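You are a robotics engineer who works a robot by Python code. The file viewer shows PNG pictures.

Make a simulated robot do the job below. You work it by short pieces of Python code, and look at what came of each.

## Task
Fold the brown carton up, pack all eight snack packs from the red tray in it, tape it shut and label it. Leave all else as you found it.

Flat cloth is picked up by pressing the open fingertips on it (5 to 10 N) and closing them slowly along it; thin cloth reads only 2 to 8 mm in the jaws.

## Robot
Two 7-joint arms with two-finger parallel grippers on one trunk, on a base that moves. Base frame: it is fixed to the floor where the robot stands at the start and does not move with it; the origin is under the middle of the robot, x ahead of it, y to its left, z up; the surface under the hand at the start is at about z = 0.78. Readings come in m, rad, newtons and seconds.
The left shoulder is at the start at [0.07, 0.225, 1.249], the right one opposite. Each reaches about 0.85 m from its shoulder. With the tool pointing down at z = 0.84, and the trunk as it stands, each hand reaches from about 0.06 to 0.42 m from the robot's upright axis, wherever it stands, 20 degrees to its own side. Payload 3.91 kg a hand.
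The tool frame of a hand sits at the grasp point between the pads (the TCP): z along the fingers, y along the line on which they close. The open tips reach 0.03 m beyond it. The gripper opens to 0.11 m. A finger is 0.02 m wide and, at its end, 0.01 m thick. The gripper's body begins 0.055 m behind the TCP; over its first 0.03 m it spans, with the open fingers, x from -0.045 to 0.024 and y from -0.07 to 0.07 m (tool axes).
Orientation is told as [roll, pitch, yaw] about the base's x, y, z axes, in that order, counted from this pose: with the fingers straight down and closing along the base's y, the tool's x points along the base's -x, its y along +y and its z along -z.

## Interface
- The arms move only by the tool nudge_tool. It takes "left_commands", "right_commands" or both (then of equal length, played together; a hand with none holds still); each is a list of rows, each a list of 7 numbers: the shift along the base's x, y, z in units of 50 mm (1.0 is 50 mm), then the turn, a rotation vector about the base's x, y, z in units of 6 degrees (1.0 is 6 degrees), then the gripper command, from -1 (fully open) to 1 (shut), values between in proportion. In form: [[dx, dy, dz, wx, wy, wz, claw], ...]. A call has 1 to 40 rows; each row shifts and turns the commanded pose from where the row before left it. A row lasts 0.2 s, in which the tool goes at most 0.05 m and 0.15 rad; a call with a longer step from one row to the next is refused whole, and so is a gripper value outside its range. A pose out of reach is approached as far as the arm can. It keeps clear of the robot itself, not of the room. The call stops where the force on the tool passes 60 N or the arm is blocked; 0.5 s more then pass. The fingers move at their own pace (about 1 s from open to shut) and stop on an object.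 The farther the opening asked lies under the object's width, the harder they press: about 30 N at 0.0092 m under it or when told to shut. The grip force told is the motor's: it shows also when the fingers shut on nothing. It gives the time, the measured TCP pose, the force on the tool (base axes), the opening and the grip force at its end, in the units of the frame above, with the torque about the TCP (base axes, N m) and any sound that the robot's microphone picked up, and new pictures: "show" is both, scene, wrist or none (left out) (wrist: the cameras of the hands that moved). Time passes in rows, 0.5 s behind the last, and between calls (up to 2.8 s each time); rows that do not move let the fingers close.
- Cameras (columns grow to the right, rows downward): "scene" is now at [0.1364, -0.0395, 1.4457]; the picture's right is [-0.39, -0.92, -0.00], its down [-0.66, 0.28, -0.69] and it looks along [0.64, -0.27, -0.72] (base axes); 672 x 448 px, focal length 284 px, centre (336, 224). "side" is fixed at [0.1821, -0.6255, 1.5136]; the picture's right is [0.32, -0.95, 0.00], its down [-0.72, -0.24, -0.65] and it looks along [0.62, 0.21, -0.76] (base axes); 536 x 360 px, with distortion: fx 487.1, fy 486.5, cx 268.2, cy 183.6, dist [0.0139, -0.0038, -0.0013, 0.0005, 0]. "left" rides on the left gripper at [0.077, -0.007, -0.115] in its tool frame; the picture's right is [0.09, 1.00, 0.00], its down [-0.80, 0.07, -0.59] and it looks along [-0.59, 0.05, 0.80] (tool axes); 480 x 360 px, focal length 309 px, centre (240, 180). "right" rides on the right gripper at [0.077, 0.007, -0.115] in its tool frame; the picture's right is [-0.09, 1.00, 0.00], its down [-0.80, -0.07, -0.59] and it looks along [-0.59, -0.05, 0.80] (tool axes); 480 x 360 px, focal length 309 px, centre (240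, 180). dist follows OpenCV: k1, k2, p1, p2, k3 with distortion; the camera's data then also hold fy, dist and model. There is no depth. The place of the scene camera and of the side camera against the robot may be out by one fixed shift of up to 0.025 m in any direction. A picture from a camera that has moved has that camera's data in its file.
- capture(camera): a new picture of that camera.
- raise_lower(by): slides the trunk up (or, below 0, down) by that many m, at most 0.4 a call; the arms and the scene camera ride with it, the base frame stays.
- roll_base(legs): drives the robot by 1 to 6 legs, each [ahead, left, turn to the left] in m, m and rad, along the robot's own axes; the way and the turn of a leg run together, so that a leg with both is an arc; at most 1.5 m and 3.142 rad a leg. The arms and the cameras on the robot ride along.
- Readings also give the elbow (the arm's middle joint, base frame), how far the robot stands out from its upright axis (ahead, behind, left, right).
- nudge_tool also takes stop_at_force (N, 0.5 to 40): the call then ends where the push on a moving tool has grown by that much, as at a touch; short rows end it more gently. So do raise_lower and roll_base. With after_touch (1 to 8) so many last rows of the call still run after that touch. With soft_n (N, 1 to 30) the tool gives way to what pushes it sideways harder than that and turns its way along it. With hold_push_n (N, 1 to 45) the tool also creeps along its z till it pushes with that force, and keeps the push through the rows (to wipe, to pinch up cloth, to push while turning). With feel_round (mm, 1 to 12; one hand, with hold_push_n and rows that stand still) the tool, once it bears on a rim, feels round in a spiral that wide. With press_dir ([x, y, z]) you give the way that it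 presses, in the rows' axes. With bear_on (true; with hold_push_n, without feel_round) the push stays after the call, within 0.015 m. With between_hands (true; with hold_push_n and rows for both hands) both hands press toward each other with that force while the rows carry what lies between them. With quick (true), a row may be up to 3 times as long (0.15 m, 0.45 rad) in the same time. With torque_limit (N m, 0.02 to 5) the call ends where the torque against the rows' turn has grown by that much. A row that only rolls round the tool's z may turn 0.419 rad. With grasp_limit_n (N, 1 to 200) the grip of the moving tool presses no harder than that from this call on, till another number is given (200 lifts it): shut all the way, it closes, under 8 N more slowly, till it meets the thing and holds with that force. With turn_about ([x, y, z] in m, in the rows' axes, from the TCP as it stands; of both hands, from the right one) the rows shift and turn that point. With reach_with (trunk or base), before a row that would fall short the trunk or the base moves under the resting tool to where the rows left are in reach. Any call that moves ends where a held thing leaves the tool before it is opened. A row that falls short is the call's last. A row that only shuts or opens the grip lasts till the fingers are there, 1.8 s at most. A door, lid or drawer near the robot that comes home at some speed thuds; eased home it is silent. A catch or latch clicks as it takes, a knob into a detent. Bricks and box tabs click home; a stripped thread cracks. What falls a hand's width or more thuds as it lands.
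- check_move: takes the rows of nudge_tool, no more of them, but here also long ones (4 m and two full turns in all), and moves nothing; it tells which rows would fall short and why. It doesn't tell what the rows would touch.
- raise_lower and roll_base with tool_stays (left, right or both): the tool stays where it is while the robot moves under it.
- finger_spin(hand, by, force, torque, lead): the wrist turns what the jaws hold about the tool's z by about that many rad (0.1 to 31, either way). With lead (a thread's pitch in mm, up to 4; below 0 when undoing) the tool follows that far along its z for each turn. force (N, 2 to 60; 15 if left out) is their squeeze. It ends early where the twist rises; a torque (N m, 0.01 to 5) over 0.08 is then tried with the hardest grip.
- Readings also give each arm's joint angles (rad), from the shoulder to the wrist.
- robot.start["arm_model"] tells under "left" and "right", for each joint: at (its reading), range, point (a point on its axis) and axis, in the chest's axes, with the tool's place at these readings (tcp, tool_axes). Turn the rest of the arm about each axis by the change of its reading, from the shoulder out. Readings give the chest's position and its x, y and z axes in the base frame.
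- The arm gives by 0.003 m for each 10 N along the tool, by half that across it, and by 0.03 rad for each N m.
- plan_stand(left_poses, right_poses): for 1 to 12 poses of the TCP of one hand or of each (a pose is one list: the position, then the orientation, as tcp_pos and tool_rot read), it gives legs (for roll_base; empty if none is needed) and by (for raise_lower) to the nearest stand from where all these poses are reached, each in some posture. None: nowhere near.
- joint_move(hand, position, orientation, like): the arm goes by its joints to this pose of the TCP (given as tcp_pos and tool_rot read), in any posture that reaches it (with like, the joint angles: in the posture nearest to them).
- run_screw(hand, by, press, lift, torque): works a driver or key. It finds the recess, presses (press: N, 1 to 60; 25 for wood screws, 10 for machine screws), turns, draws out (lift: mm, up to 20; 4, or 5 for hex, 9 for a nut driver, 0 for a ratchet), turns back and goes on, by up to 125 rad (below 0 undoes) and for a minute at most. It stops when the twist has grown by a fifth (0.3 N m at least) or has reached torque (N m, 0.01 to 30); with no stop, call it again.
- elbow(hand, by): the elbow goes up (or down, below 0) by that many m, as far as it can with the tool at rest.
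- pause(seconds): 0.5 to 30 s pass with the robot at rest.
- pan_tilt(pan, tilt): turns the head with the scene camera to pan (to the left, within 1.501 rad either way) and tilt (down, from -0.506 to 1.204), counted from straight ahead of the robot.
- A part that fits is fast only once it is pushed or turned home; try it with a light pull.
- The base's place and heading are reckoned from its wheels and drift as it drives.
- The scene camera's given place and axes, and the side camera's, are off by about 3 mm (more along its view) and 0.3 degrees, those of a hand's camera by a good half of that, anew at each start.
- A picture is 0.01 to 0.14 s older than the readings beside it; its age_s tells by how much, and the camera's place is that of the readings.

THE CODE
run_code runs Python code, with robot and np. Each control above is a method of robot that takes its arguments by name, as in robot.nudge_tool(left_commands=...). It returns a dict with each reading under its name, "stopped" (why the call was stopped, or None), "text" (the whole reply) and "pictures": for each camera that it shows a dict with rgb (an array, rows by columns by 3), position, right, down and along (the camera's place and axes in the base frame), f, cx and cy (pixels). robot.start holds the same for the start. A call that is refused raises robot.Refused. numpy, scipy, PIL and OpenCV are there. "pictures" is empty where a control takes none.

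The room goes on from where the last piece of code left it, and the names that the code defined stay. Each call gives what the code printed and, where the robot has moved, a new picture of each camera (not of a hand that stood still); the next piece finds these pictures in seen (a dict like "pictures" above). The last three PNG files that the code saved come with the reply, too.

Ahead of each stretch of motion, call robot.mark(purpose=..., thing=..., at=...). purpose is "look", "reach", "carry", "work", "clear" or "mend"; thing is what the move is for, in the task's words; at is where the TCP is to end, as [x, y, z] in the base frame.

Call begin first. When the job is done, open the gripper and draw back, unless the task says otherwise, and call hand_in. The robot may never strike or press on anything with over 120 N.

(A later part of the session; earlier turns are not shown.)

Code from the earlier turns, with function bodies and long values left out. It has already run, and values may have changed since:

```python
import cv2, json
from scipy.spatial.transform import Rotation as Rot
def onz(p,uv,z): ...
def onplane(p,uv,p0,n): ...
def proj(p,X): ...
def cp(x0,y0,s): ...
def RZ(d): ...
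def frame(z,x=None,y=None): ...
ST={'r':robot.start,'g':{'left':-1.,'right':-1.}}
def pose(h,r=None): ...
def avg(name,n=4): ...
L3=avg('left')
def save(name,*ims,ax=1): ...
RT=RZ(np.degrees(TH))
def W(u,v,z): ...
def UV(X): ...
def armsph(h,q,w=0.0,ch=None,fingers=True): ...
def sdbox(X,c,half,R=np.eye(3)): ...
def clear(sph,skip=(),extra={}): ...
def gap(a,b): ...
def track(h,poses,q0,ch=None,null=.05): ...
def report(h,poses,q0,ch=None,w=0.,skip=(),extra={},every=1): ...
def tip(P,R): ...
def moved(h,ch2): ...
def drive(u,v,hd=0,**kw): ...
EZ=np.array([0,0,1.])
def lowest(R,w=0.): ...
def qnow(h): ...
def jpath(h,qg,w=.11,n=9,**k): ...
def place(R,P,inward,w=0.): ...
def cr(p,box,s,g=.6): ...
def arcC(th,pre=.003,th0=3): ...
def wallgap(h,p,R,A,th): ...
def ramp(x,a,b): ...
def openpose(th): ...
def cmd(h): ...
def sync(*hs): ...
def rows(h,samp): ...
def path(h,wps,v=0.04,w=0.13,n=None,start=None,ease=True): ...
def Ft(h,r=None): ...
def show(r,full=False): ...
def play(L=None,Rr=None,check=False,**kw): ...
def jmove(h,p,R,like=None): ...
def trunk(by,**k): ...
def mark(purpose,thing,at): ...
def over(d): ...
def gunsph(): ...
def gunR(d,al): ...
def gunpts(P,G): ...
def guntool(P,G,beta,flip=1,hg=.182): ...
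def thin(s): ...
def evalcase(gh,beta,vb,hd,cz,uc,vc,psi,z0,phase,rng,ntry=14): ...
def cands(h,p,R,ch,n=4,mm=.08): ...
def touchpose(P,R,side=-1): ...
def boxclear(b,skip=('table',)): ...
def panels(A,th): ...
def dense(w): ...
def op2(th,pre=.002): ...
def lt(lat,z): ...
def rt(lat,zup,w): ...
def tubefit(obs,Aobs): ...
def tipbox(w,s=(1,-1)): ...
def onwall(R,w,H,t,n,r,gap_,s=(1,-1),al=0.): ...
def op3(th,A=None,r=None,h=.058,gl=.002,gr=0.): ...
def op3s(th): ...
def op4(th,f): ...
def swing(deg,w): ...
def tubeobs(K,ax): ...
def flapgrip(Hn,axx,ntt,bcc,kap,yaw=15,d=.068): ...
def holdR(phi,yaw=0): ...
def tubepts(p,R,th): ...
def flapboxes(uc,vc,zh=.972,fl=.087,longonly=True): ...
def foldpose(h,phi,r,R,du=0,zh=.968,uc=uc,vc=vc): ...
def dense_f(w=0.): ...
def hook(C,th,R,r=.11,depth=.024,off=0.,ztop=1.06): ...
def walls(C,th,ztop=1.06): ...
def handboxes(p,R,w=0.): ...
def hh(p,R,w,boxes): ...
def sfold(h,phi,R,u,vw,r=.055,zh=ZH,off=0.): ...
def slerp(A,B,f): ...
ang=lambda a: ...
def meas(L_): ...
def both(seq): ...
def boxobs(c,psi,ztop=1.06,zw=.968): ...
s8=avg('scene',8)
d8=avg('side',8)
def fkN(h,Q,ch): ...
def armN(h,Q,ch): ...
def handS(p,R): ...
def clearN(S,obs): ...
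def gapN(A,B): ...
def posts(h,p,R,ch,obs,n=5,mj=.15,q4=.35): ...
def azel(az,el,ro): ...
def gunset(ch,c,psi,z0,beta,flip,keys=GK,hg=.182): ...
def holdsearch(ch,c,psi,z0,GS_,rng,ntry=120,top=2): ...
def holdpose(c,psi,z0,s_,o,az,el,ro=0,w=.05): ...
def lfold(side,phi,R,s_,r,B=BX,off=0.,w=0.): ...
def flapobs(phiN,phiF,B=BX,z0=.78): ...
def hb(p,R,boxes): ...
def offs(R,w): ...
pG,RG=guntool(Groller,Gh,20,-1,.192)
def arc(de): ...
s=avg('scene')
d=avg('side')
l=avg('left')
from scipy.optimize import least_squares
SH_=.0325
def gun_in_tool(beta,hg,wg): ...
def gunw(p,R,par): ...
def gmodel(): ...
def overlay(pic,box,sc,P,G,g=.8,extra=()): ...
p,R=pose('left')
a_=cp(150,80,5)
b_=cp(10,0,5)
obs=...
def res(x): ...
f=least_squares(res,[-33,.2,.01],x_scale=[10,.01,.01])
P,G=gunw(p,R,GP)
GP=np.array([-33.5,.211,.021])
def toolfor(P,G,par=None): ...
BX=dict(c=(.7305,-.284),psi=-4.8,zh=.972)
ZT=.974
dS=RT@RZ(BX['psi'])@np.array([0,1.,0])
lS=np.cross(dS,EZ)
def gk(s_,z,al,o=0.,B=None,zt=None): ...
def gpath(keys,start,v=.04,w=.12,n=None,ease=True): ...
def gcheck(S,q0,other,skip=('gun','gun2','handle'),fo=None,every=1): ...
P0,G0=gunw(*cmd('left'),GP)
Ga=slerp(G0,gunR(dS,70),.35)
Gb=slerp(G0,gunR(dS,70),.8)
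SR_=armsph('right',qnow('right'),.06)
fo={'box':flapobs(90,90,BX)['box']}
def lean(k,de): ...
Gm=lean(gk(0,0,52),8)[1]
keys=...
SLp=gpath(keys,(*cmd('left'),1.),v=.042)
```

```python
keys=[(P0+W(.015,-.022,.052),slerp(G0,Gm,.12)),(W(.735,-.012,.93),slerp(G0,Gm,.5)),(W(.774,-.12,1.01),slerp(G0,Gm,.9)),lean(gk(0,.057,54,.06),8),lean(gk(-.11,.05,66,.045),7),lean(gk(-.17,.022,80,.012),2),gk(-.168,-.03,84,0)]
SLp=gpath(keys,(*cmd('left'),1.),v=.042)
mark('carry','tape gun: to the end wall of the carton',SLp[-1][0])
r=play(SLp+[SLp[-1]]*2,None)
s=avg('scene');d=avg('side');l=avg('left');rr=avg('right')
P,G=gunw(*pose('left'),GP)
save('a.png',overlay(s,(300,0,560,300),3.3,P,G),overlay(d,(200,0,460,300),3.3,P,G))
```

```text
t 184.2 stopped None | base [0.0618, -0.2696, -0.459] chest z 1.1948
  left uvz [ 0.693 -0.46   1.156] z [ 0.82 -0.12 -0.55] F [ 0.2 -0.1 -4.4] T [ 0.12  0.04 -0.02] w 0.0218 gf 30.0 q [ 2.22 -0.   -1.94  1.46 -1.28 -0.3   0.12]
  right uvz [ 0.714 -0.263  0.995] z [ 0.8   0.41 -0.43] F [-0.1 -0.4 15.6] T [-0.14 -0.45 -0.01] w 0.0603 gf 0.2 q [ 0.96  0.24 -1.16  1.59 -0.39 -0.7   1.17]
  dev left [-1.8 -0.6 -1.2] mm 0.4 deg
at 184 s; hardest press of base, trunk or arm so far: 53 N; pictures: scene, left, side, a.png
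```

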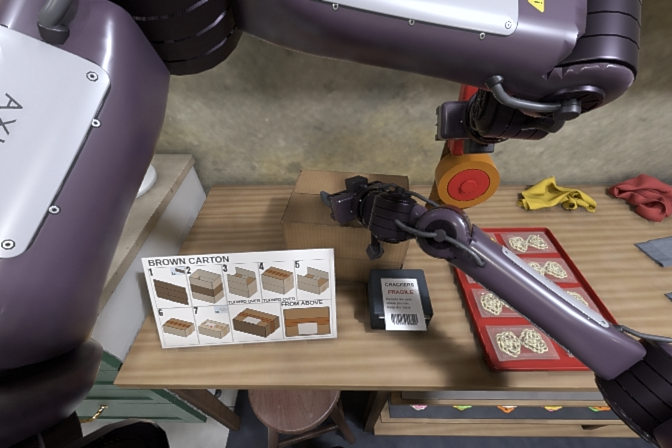

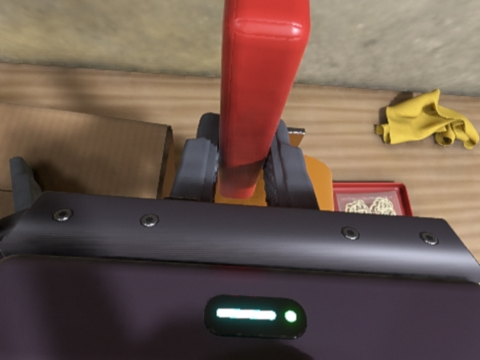

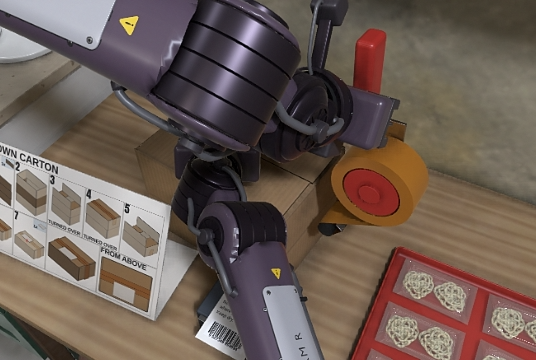

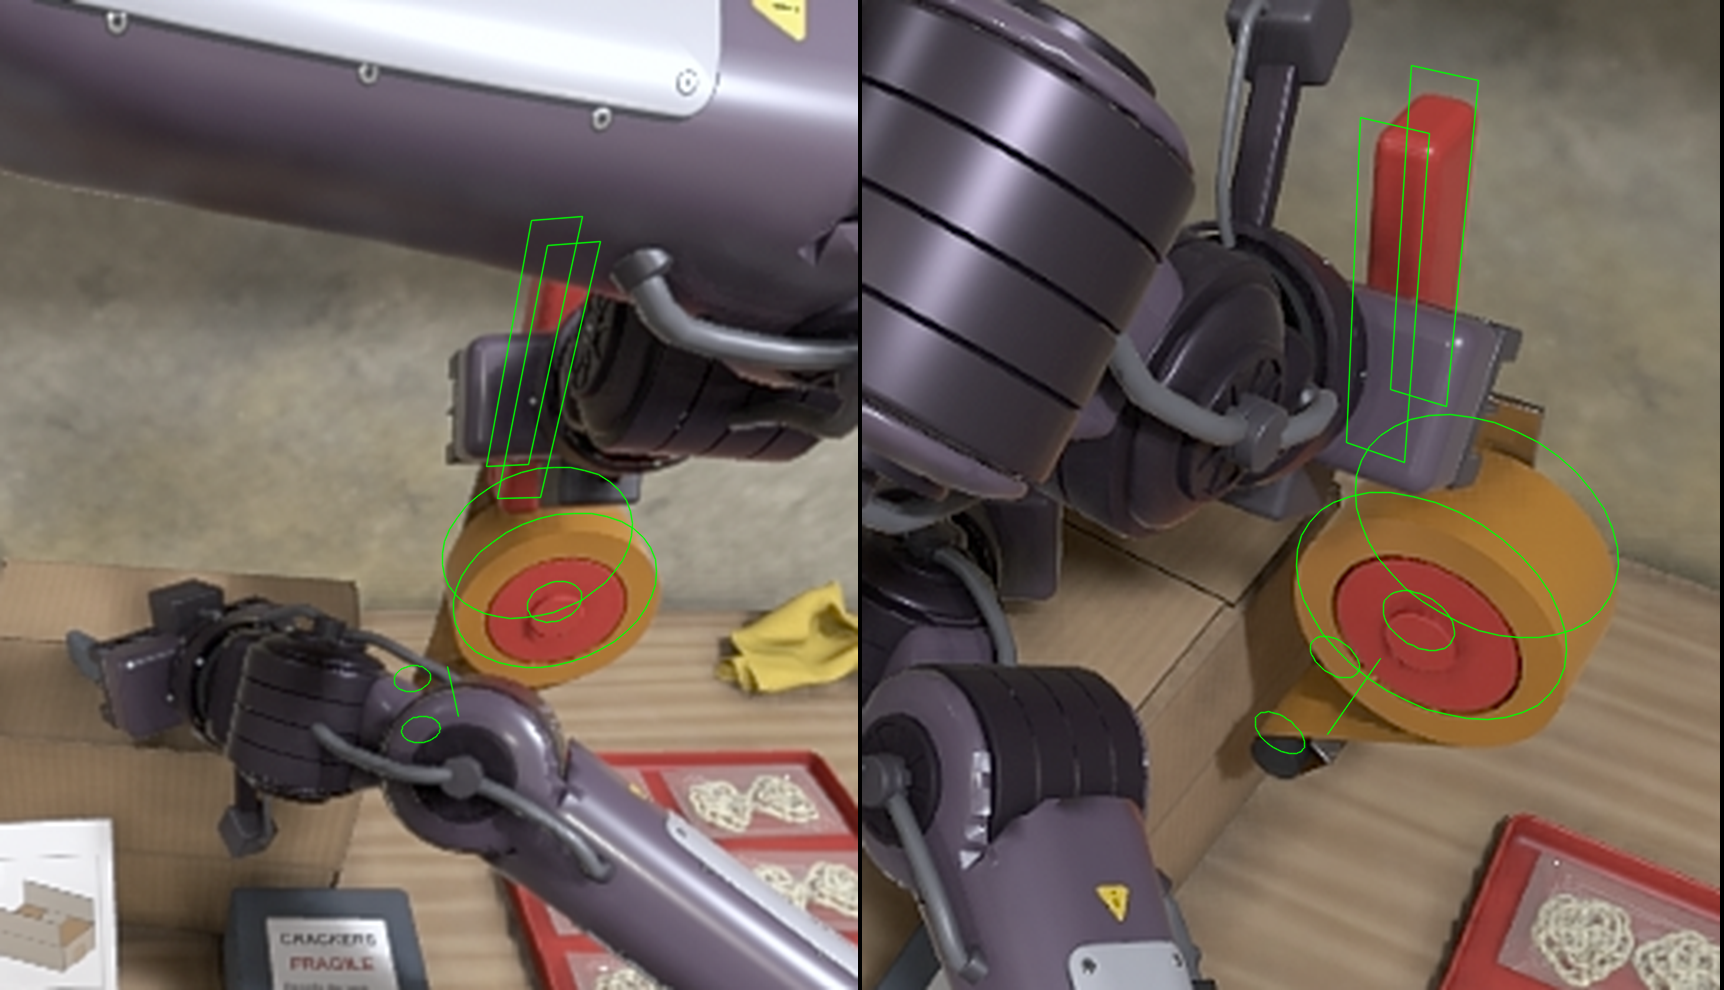

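```python
pose1=(p.copy(),R.copy());s1,d1,l1=obs[0][0],obs[1][0],obs[2][0]
pose2=pose('left');s2,d2,l2=s,d,l
def boxedges(lo,hi):
    c=np.array([[x,y,z] for x in(lo[0],hi[0]) for y in(lo[1],hi[1]) for z in(lo[2],hi[2])])
    return [c[[0,1,3,2,0]],c[[4,5,7,6,4]],c[[0,4]],c[[1,5]],c[[2,6]],c[[3,7]]]
def draw(pic,box,sc,lines,g=.8,col=(0,255,0)):
    im=cr(pic,box,sc,g).copy()
    for E in lines:
        uv=np.array([proj(pic,X) for X in E]);uv=((uv+.5-box[:2])*sc)
        if np.abs(uv).max()<1e4: cv2.polylines(im,[uv.round().astype(np.int32)],False,col,1,cv2.LINE_AA)
    return im
hl=lambda ps:[ps[0]+E@ps[1].T for E in boxedges([-.024,-.07,-.085],[.024,.07,-.055])+boxedges([-.01,-.022,0],[.01,.022,.03])]
save('a.png',draw(d2,(290,20,450,250),5,hl(pose2),.7),draw(s2,(410,70,530,240),6.5,hl(pose2),.7))
save('b.png',draw(d1,(20,0,150,180),6,hl(pose1),.7),draw(s1,(150,130,260,260),8,hl(pose1),.7))
```

```text
at 184 s; hardest press of base, trunk or arm so far: 53 N; pictures: a.png, b.png
```

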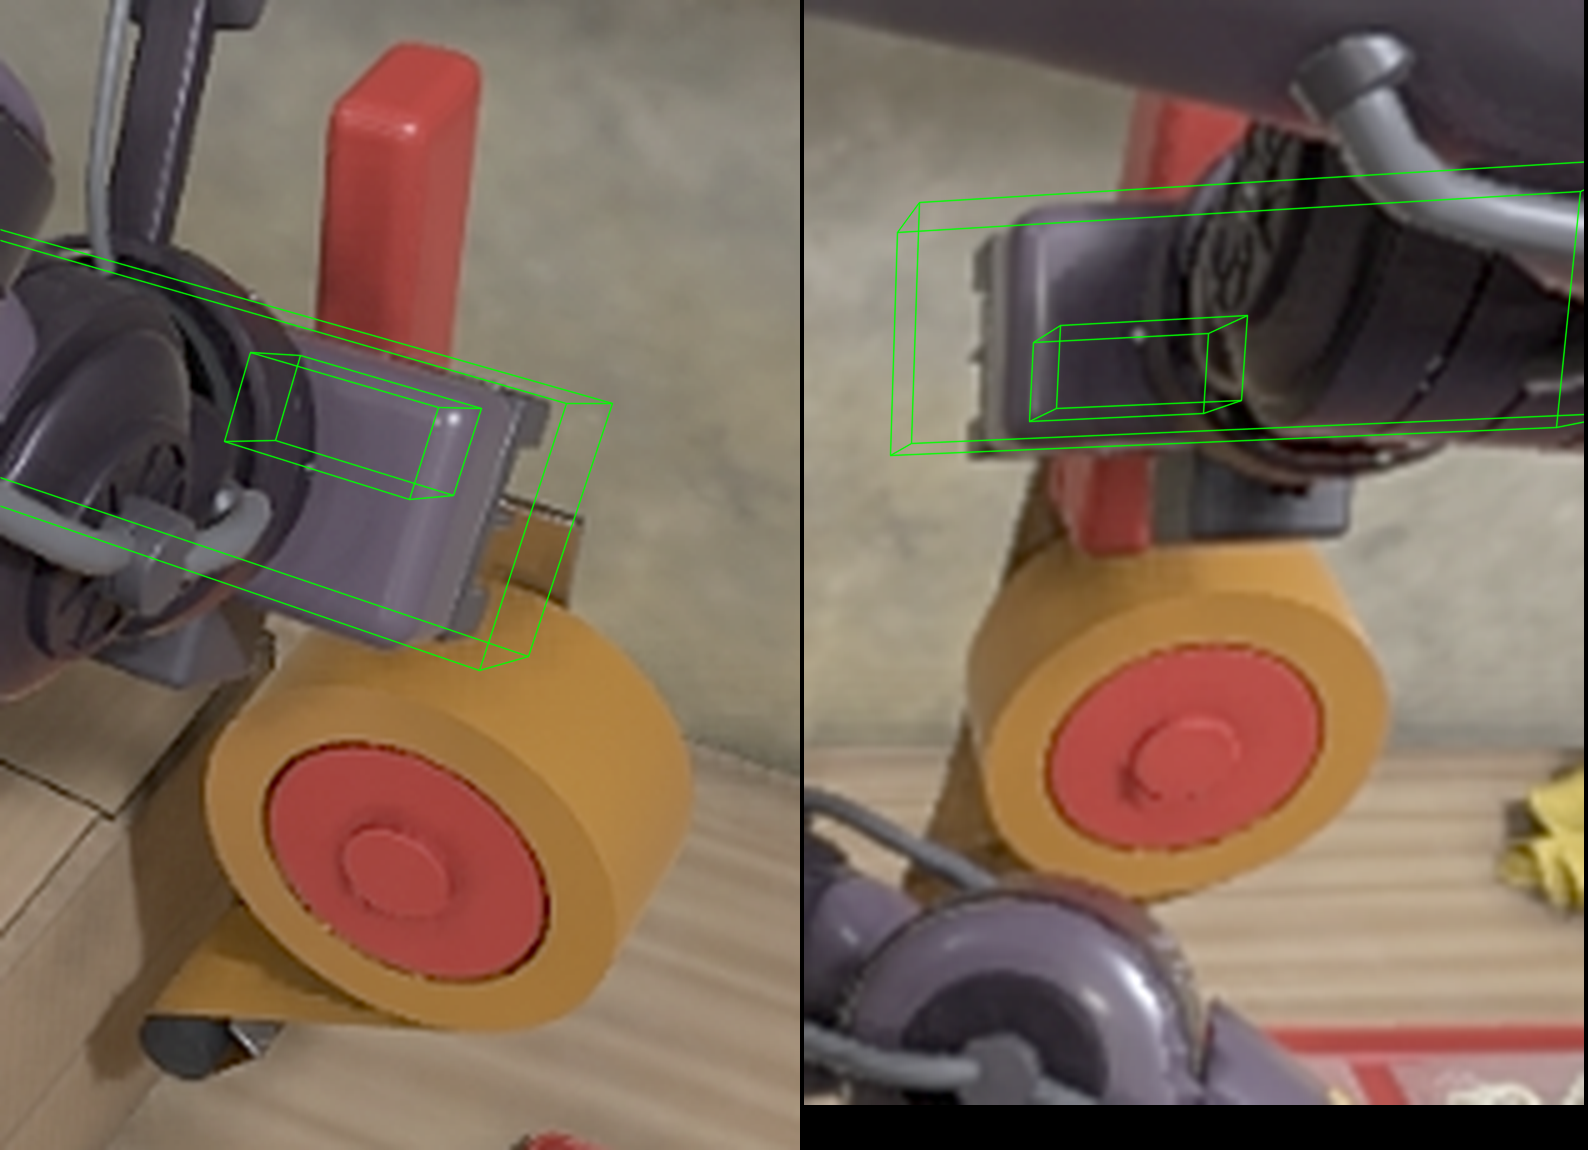

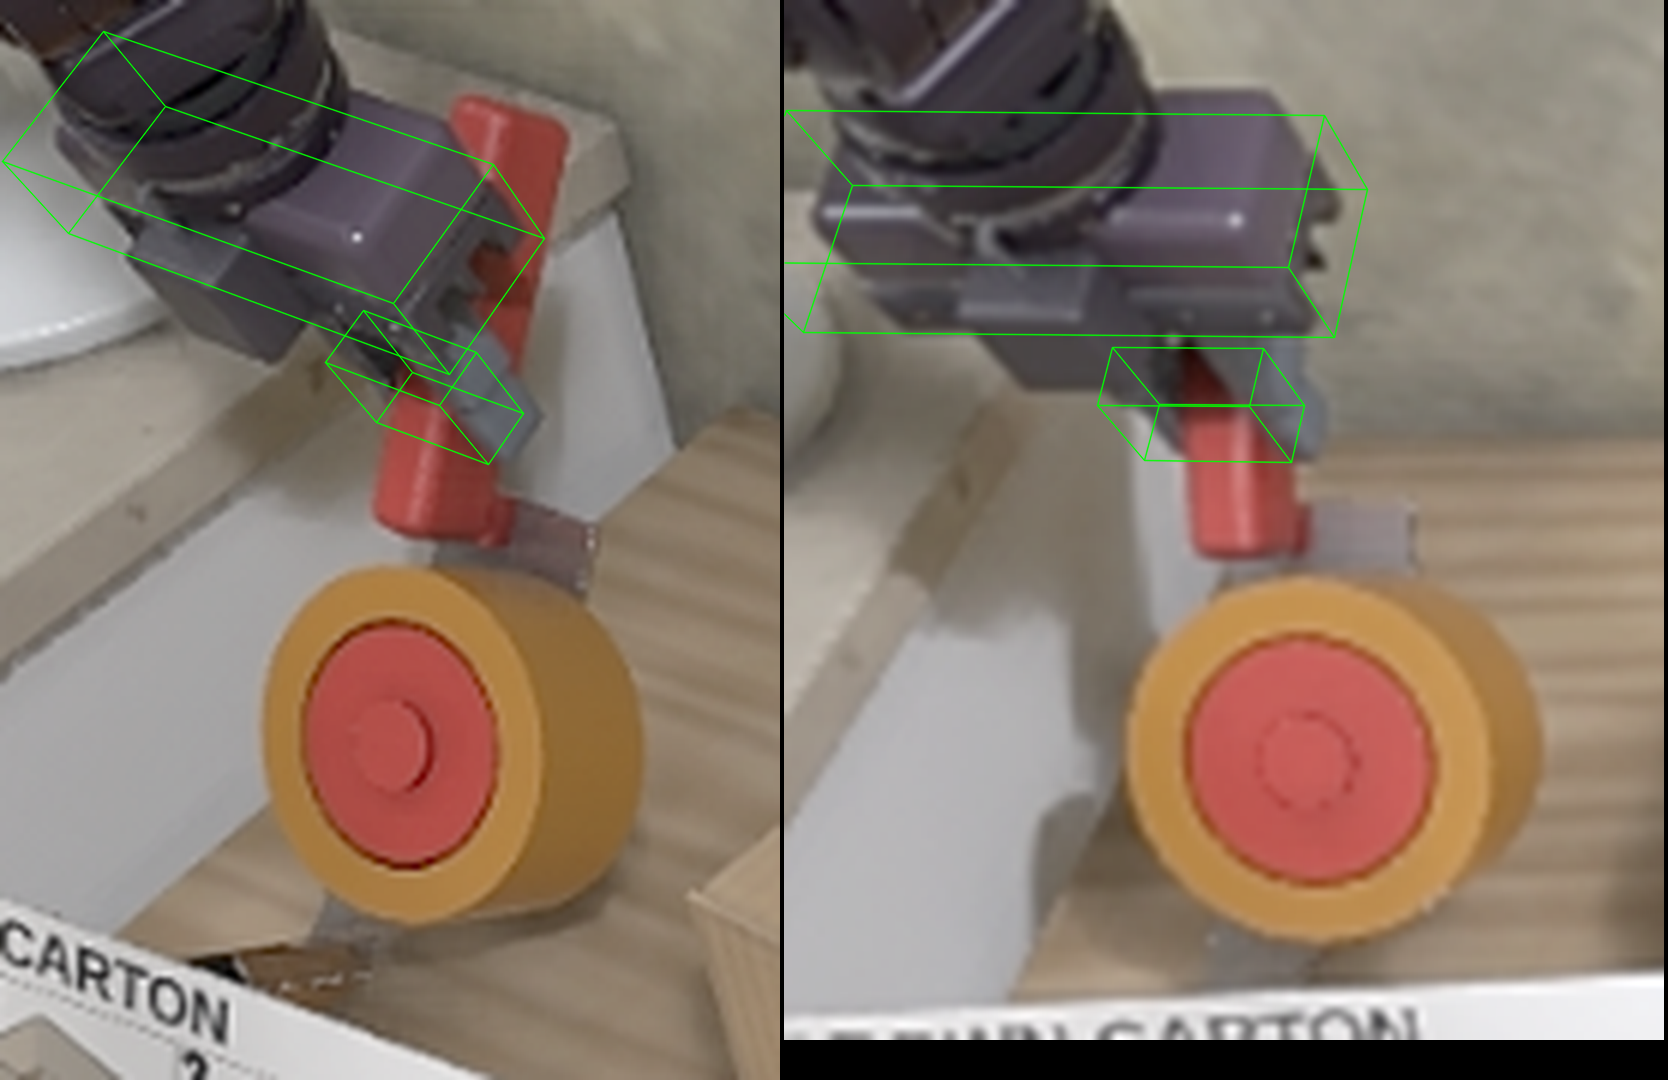

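```python
A2=cp(290,20,5);B2=cp(410,70,6.5);A1=cp(20,0,6);B1=cp(150,130,8);Hs=cp(232,192,10);Hd=cp(50,80,8);H3=cp(90,0,8)
FE=['disc','knob','roller','plate','hend']
F0=np.array([[.1045,.0595,.025],[.1045,.0595,.031],[0,0,.026],[.178,.073,-.025],[.288,SH_,0]])
OB=[(2,d2,A2(407,862),0),(2,d2,A2(393,871),1),(2,d2,A2(188,1046),2),(2,d2,A2(583,520),3),(2,d2,A2(407,88),4),
    (2,s2,B2(1186-804,748),0),(2,s2,B2(1187-804,757),1),
    (1,d1,A1(402,744),0),(1,d1,A1(391,745),1),(1,d1,A1(598,530),3),(1,d1,A1(512,112),4),
    (1,s1,B1(1311-784,760),0),(1,s1,B1(1307-784,760),1),(1,s1,B1(1416-784,507),3),
    (0,s8,Hs(430,472),0),(0,s8,Hs(123,706),2),(0,d8,Hd(1393-804,327),1),(0,d8,Hd(926-804,514),2),(0,L3,H3(1272-884,519),2)]
def unpack(x):
    F=F0+x[9:24].reshape(5,3)
    Gh_=np.c_[RT@RZ(x[26])@[1,0,0],RT@RZ(x[26])@[0,-1,0],[0,0,1]]
    PS=[(W(.692+x[24],.097+x[25],.807),Gh_)]
    for ps,t in((pose1,x[3:6]),(pose2,x[6:9])): P,G=gunw(*ps,x[:3]);PS.append((P+RT@t,G))
    return F,PS
def res(x):
    F,PS=unpack(x);o=[]
    for k,c,uv,i in OB:
        X=PS[k][0]+PS[k][1]@F[i];o+=list((proj(c,X)-uv)*np.linalg.norm(X-c['position'])/c['f']/.001)
    dF=x[9:24].reshape(5,3)
    o+=list(x[3:9]/.004)+list(dF.ravel()/.005)+list(dF[2,:2]/.0002)+list((dF[0,:2]-dF[1,:2])/.0003)+[dF[4,1]/.001,dF[4,2]/.002,(x[26]-.8)/.7]
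    # fingertip seen at pose 1 (outer face of the right finger, middle of its end)
    for c,uv in((d1,A1(524,438)),(s1,B1(1320-784,432))):
        X=pose1[0]+pose1[1]@[0,.021,.029]+RT@x[3:6];o+=list((proj(c,X)-uv)*np.linalg.norm(X-c['position'])/c['f']/.002)
    return np.array(o)
x0=np.r_[GP,np.zeros(23),.8]
f=least_squares(res,x0,x_scale=np.r_[5,np.ones(25)*.005,1]);F,PS=unpack(f.x)
print(f.x[:3],'t1',f.x[3:6],'t2',f.x[6:9],'home',f.x[24:]);print(F);print(f.fun[:38].round(1))
C=np.linalg.inv(f.jac.T@f.jac);print('sd',np.sqrt(np.diag(C))[:9])
print('roller centre now',UV(PS[2][0]),(RT.T@PS[2][1]).round(3))
print('pose1 roller',UV(PS[1][0]),'lowest',UV(PS[1][0]+PS[1][1]@[-.012,0,-.027]))
```

```text
[-32.179   0.216   0.016] t1 [ 0.    -0.008  0.001] t2 [ 0.001 -0.004 -0.003] home [ 0.001 -0.001  0.119]
[[ 0.105  0.059  0.023]
 [ 0.105  0.059  0.027]
 [-0.     0.     0.021]
 [ 0.178  0.073 -0.029]
 [ 0.291  0.033  0.001]]
[-0.1  0.   1.2  0.6 -0.7 -0.8 -0.2  0.6 -0.5 -0.5 -0.2 -0.1  0.4  0.   0.1  1.   0.   0.8  0.8  1.5  0.1  0.6 -0.2 -1.1 -1.2 -0.4 -1.  -1.7 -1.7 -0.  -3.6  1.3  1.3
  0.   1.   1.7 -2.8  2.5]
sd [0.637 0.002 0.002 0.002 0.001 0.002 0.002 0.001 0.002]
roller centre now [ 0.704 -0.455  0.934] [[ 0.036 -0.079 -0.996]
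 [ 0.101 -0.991  0.083]
 [ 0.994  0.104  0.028]]
pose1 roller [0.661 0.088 0.803] lowest [0.675 0.089 0.777]
at 184 s; hardest press of base, trunk or arm so far: 53 N; pictures: none, as the robot has not moved
```

```python
GP=np.array([-32.2,.2155,.018])
print('seam right end',UV(onz(d2,A2(110,817),.974)),'model',UV(gk(-.127,0,80)[0]))
k0=gk(-.153,-.051,86);k1=gk(-.130,-.051,86)
SLp=gpath([k0],(*cmd('left'),1.),v=.02)
SLp+=gpath([k1],SLp[-1],v=.004,ease=False)
t=gcheck(SLp,qnow('left'),SR_,fo=fo,every=3)
mark('work','tape gun: stick the tape end on the end wall',SLp[-1][0])
r=play(SLp,None,stop_at_force=2.5)
P,G=gunw(*pose('left'),GP);X=P-W(*BX['c'],ZT);print('roller s,o,z',X@dS,X@lS,X[2])
d=avg('side');save('a.png',cr(d,(260,110,440,280),6,.7))
```

```text
seam right end [ 0.717 -0.41   0.974] model [ 0.72  -0.411  0.974]
0 [ 0.696 -0.456  1.149] roller [ 0.713 -0.444  0.931] [ 2.22 -0.   -1.95  1.48 -1.28 -0.32  0.13] e0.000 (0.119, 'shelf') gun (0.019, 'box') vsR 0.043 0.083
3 [ 0.699 -0.445  1.14 ] roller [ 0.718 -0.429  0.923] [ 2.21  0.02 -1.97  1.53 -1.28 -0.35  0.14] e0.000 (0.126, 'shelf') gun (0.004, 'box') vsR 0.033 0.070
6 [ 0.7   -0.433  1.14 ] roller [ 0.719 -0.417  0.923] [ 2.22  0.06 -1.97  1.57 -1.28 -0.36  0.14] e0.000 (0.126, 'shelf') gun (-0.008, 'box') vsR 0.031 0.059
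7 [ 0.7   -0.429  1.14 ] roller [ 0.72  -0.414  0.923] [ 2.22  0.07 -1.97  1.58 -1.28 -0.36  0.14] e0.000 (0.126, 'shelf') gun (-0.012, 'box') vsR 0.031 0.055
t 186.7 stopped stopped in row 8 (left hand): the force on the tool changed by as much as was asked; the commanded pose now lies on the row's line, as far along as the tool got | base [0.0619, -0.2696, -0.459] chest z 1.195
  left uvz [ 0.701 -0.436  1.139] z [ 0.84 -0.12 -0.53] F [-1.1 -1.2 -4.3] T [-0.13  0.13 -0.05] w 0.0218 gf 28.8 q [ 2.2   0.06 -1.97  1.56 -1.26 -0.37  0.14]
  right uvz [ 0.715 -0.264  0.999] z [ 0.81  0.41 -0.42] F [-0.4 -0.9  5.1] T [ 0.04 -0.11 -0.04] w 0.0603 gf 0.6 q [ 0.96  0.24 -1.16  1.6  -0.38 -0.69  1.17]
  dev left [ 0.5 -7.  -1.3] mm 0.7 deg
roller s,o,z -0.13962591584843093 0.0014881281130588806 -0.052507630721673304
at 187 s; hardest press of base, trunk or arm so far: 53 N; pictures: scene, left, side, a.png
```

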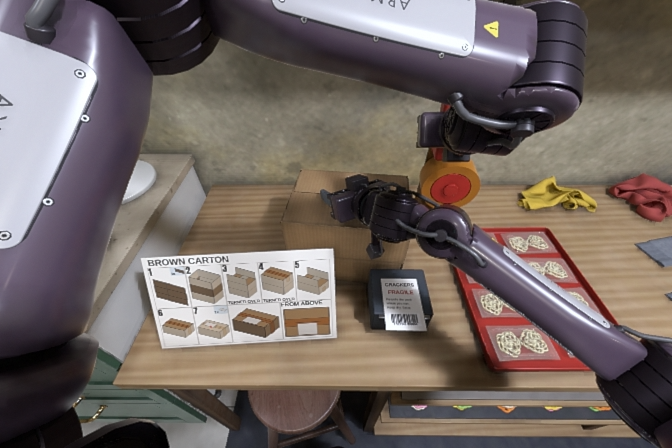

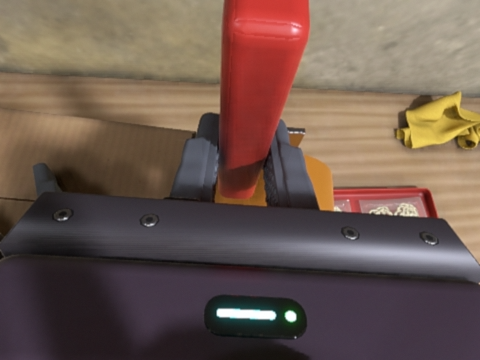

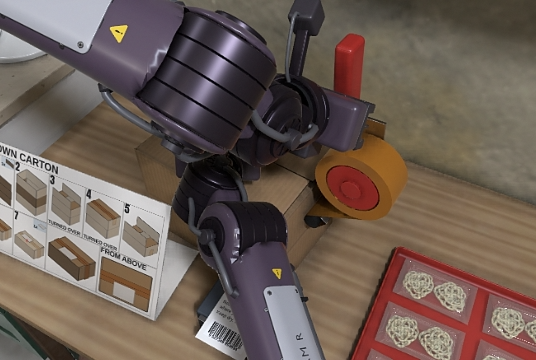

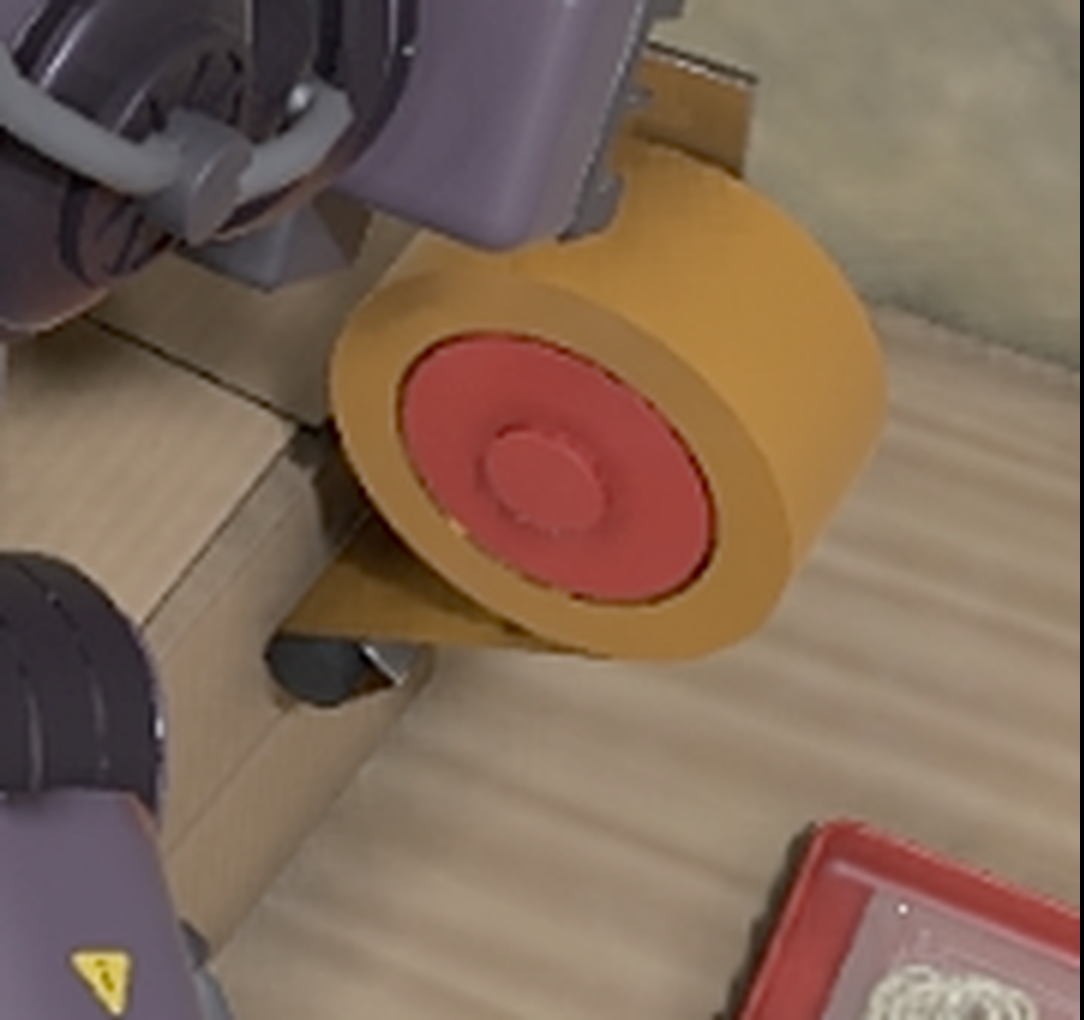

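```python
tgt=ST['c']['right'];pm,Rm=pose('right')
ST['c']['right']=(pm-W(.0005,0,.0037),slerp(Rm,tgt[1],.25))
SRp=path('right',[(tgt[0],tgt[1],.06)],n=3)
k1=gk(-.1335,-.052,86)
SLp=gpath([k1],(*cmd('left'),1.),n=3)
mark('work','tape gun: stick the tape end on the end wall',SLp[-1][0])
r=play(SLp+[SLp[-1]]*3,SRp)
def gunnow():
    P,G=gunw(*pose('left'),GP);X=P-W(*BX['c'],ZT);F=np.array(ST['r'].get('left_mean force',ST['r']['left_force']))+[0,0,4.4]
    print('roller s,o,z %.4f %.4f %.4f'%(X@dS,X@lS,X[2]),'alpha %.1f'%np.degrees(np.arctan2(G[2,0],G[:,0]@dS)),'contact force s,o,z',np.round([F@dS,F@lS,F[2]],1))
gunnow()
d=avg('side');l=avg('left');save('a.png',cr(d,(260,110,440,280),6,.7))
```

```text
t 188.0 stopped None | base [0.0618, -0.2696, -0.459] chest z 1.195
  left uvz [ 0.699 -0.436  1.14 ] z [ 0.84 -0.12 -0.53] F [ 0.1 -4.4 -4.1] T [-0.81  0.09 -0.13] w 0.0218 gf 29.6 q [ 2.23  0.06 -2.    1.57 -1.24 -0.35  0.16]
  right uvz [ 0.713 -0.261  0.995] z [ 0.8   0.41 -0.43] F [ 0.2 -0.4 15.6] T [-0.12 -0.43 -0.01] w 0.0603 gf 0.9 q [ 0.96  0.23 -1.15  1.59 -0.4  -0.7   1.17]
  dev left [-1.2 -3.1  1.1] mm 1.0 deg
  dev right [-0.4  1.5 11.1] mm 1.4 deg
roller s,o,z -0.1402 -0.0013 -0.0512 alpha 85.1 contact force s,o,z [-4.4  0.5  0.3]
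at 188 s; hardest press of base, trunk or arm so far: 53 N; pictures: scene, side, a.png
```

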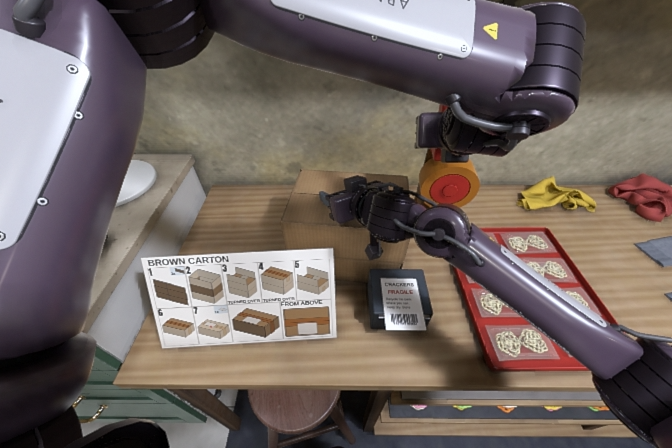

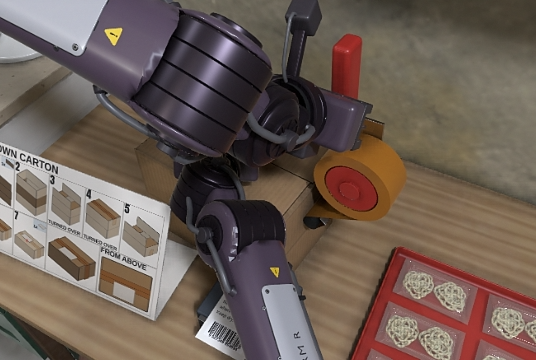

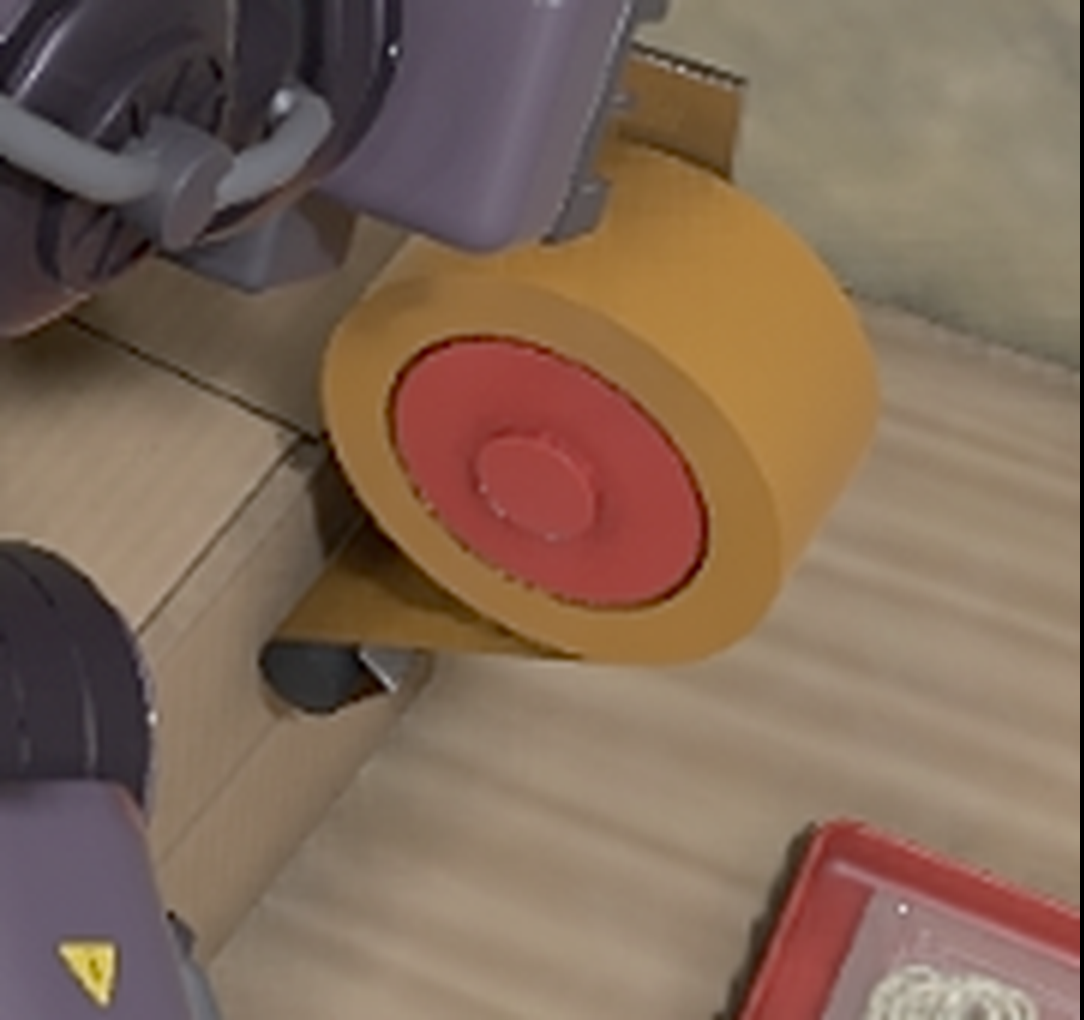

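```python
SLp=gpath([gk(-.1332,-.022,86)],(*cmd('left'),1.),v=.008)
mark('work','tape gun: roll the tape up the end wall',SLp[-1][0])
r=play(SLp+[SLp[-1]]*2,None);gunnow()
d=avg('side');l=avg('left');save('a.png',cr(d,(270,140,400,280),8,.6))
```

```text
t 189.5 stopped None | base [0.0619, -0.2696, -0.459] chest z 1.1948
  left uvz [ 0.697 -0.435  1.17 ] z [ 0.83 -0.12 -0.54] F [-0.9 -4.4 -4.6] T [-0.81  0.22 -0.14] w 0.0219 gf 29.3 q [ 2.32  0.04 -2.02  1.56 -1.22 -0.25  0.14]
  right uvz [ 0.713 -0.261  0.995] z [ 0.8   0.41 -0.43] F [ 0.1 -0.3 15.7] T [-0.08 -0.41  0.  ] w 0.0603 gf 0.1 q [ 0.96  0.23 -1.15  1.59 -0.4  -0.7   1.17]
   heard : rip
  dev left [-2.7 -2.4  0.5] mm 1.0 deg
roller s,o,z -0.1391 -0.0043 -0.0219 alpha 85.1 contact force s,o,z [-4.5 -0.5 -0.2]
at 190 s; hardest press of base, trunk or arm so far: 53 N; pictures: scene, left, side, a.png
```

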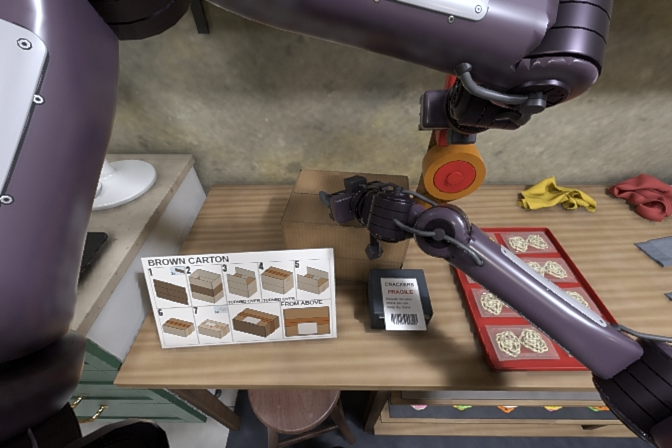

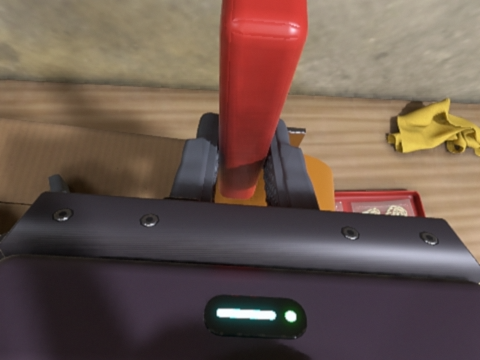

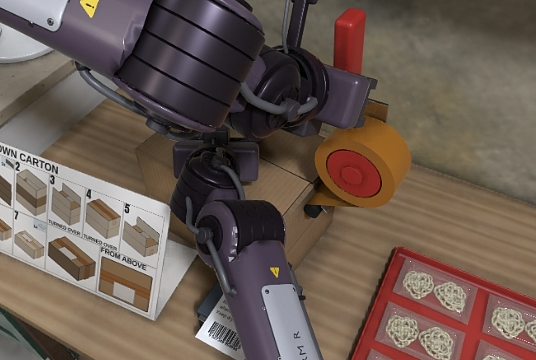

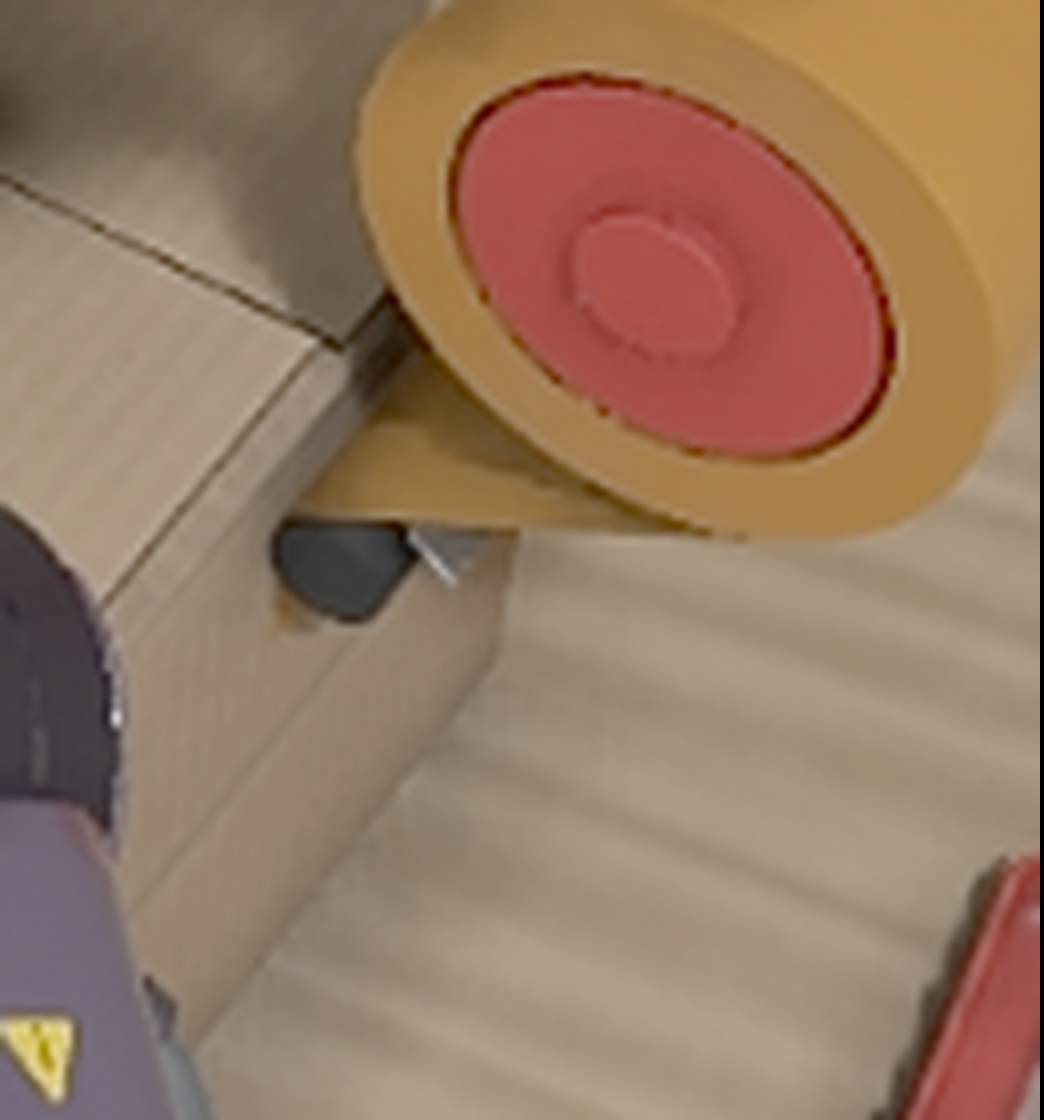

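```python
b_=cp(270,140,8)
def soz(X): X=X-W(*BX['c'],ZT);return np.round([X@dS,X@lS,X[2]],4)
print('seam end',soz(onz(d,b_(335,347),.974)),'seam mid',soz(onz(d,b_(5,180),.974)))
print('wall top edge',soz(onz(d,b_(200,560),.970)))
print('tape corner',soz(onplane(d,b_(275,637),gk(-.129,0,0)[0],dS)))
print('roller end',soz(onplane(d,b_(343,566),gk(-.141,0,0)[0],dS)),soz(onplane(d,b_(343,566),gk(0,0,0,-.025)[0],lS)),soz(onz(d,b_(343,566),ZT-.024)))
print('lower crease',soz(onplane(d,b_(250,760),gk(-.129,0,0)[0],dS)))
```

```text
seam end [-0.127 -0.003  0.   ] seam mid [-0.056 -0.001  0.   ]
wall top edge [-0.131 -0.054 -0.004]
tape corner [-0.129 -0.02  -0.066]
roller end [-0.141 -0.019 -0.036] [-0.144 -0.025 -0.027] [-0.145 -0.027 -0.024]
lower crease [-0.129 -0.025 -0.099]
at 190 s; hardest press of base, trunk or arm so far: 53 N; pictures: none, as the robot has not moved
```

```python
keys=[gk(-.1332,-.008,86,.001),gk(-.131,.001,85.5,.001),gk(-.125,.0055,85,.001),gk(-.115,.006,84,.001),gk(-.07,.0055,81,.001)]
SLp=gpath(keys,(*cmd('left'),1.),v=.009)
RB=handboxes(*pose('right'),.06)
for x in SLp[-1:]:
    P,G=gunw(x[0],x[1],GP);gp=gunpts(P,G);print({k:round(float((sdbox(gp[:,:3]@RT,*b)-gp[:,3]).min()),3) for k,b in RB.items()})
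t=gcheck(SLp,qnow('left'),armsph('right',qnow('right'),.06),every=4)
mark('work','tape gun: tape the bottom seam',SLp[-1][0])
r=play(SLp+[SLp[-1]]*2,None);gunnow()
d=avg('side');l=avg('left');s=avg('scene');save('a.png',cr(d,(230,110,400,280),6,.6))
```

```text
{'body': 0.002, 'body2': 0.004, 'cam': 0.083, 'f1': 0.101, 'f-1': 0.033}
0 [ 0.7   -0.433  1.174] roller [ 0.72  -0.417  0.956] [ 2.33  0.04 -2.02  1.55 -1.24 -0.24  0.13] e0.000 (0.099, 'shelf') gun (0.115, 'disp') vsR 0.059 0.063
4 [ 0.702 -0.415  1.197] roller [ 0.721 -0.405  0.98 ] [ 2.37  0.12 -2.    1.6  -1.24 -0.23  0.11] e0.000 (0.081, 'shelf') gun (0.119, 'shelf') vsR 0.077 0.044
8 [ 0.705 -0.381  1.198] roller [ 0.724 -0.378  0.98 ] [ 2.4   0.25 -2.01  1.72 -1.21 -0.26  0.12] e0.000 (0.078, 'shelf') gun (0.119, 'shelf') vsR 0.078 0.022
12 [ 0.708 -0.351  1.197] roller [ 0.726 -0.354  0.979] [ 2.41  0.36 -2.02  1.81 -1.18 -0.28  0.11] e0.000 (0.076, 'shelf') gun (0.119, 'shelf') vsR 0.081 0.003
t 192.6 stopped None | base [0.0619, -0.2696, -0.459] chest z 1.1948
  left uvz [ 0.706 -0.351  1.203] z [ 0.84 -0.15 -0.52] F [-0.1 -1.4  7.3] T [-0.18  0.06 -0.01] w 0.0218 gf 29.5 q [ 2.41  0.35 -2.02  1.79 -1.19 -0.28  0.1 ]
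  right uvz [ 0.711 -0.26   0.995] z [ 0.8   0.41 -0.44] F [-0.   0.3 14.5] T [-0.12 -0.42  0.04] w 0.0601 gf 0.1 q [ 0.96  0.23 -1.15  1.59 -0.4  -0.7   1.17]
   heard : rip, rip
  dev left [-2.2  0.   5.2] mm 0.7 deg
roller s,o,z -0.0683 0.0003 0.0108 alpha 81.4 contact force s,o,z [-1.4  0.1 11.7]
at 193 s; hardest press of base, trunk or arm so far: 53 N; pictures: scene, left, side, a.png
```

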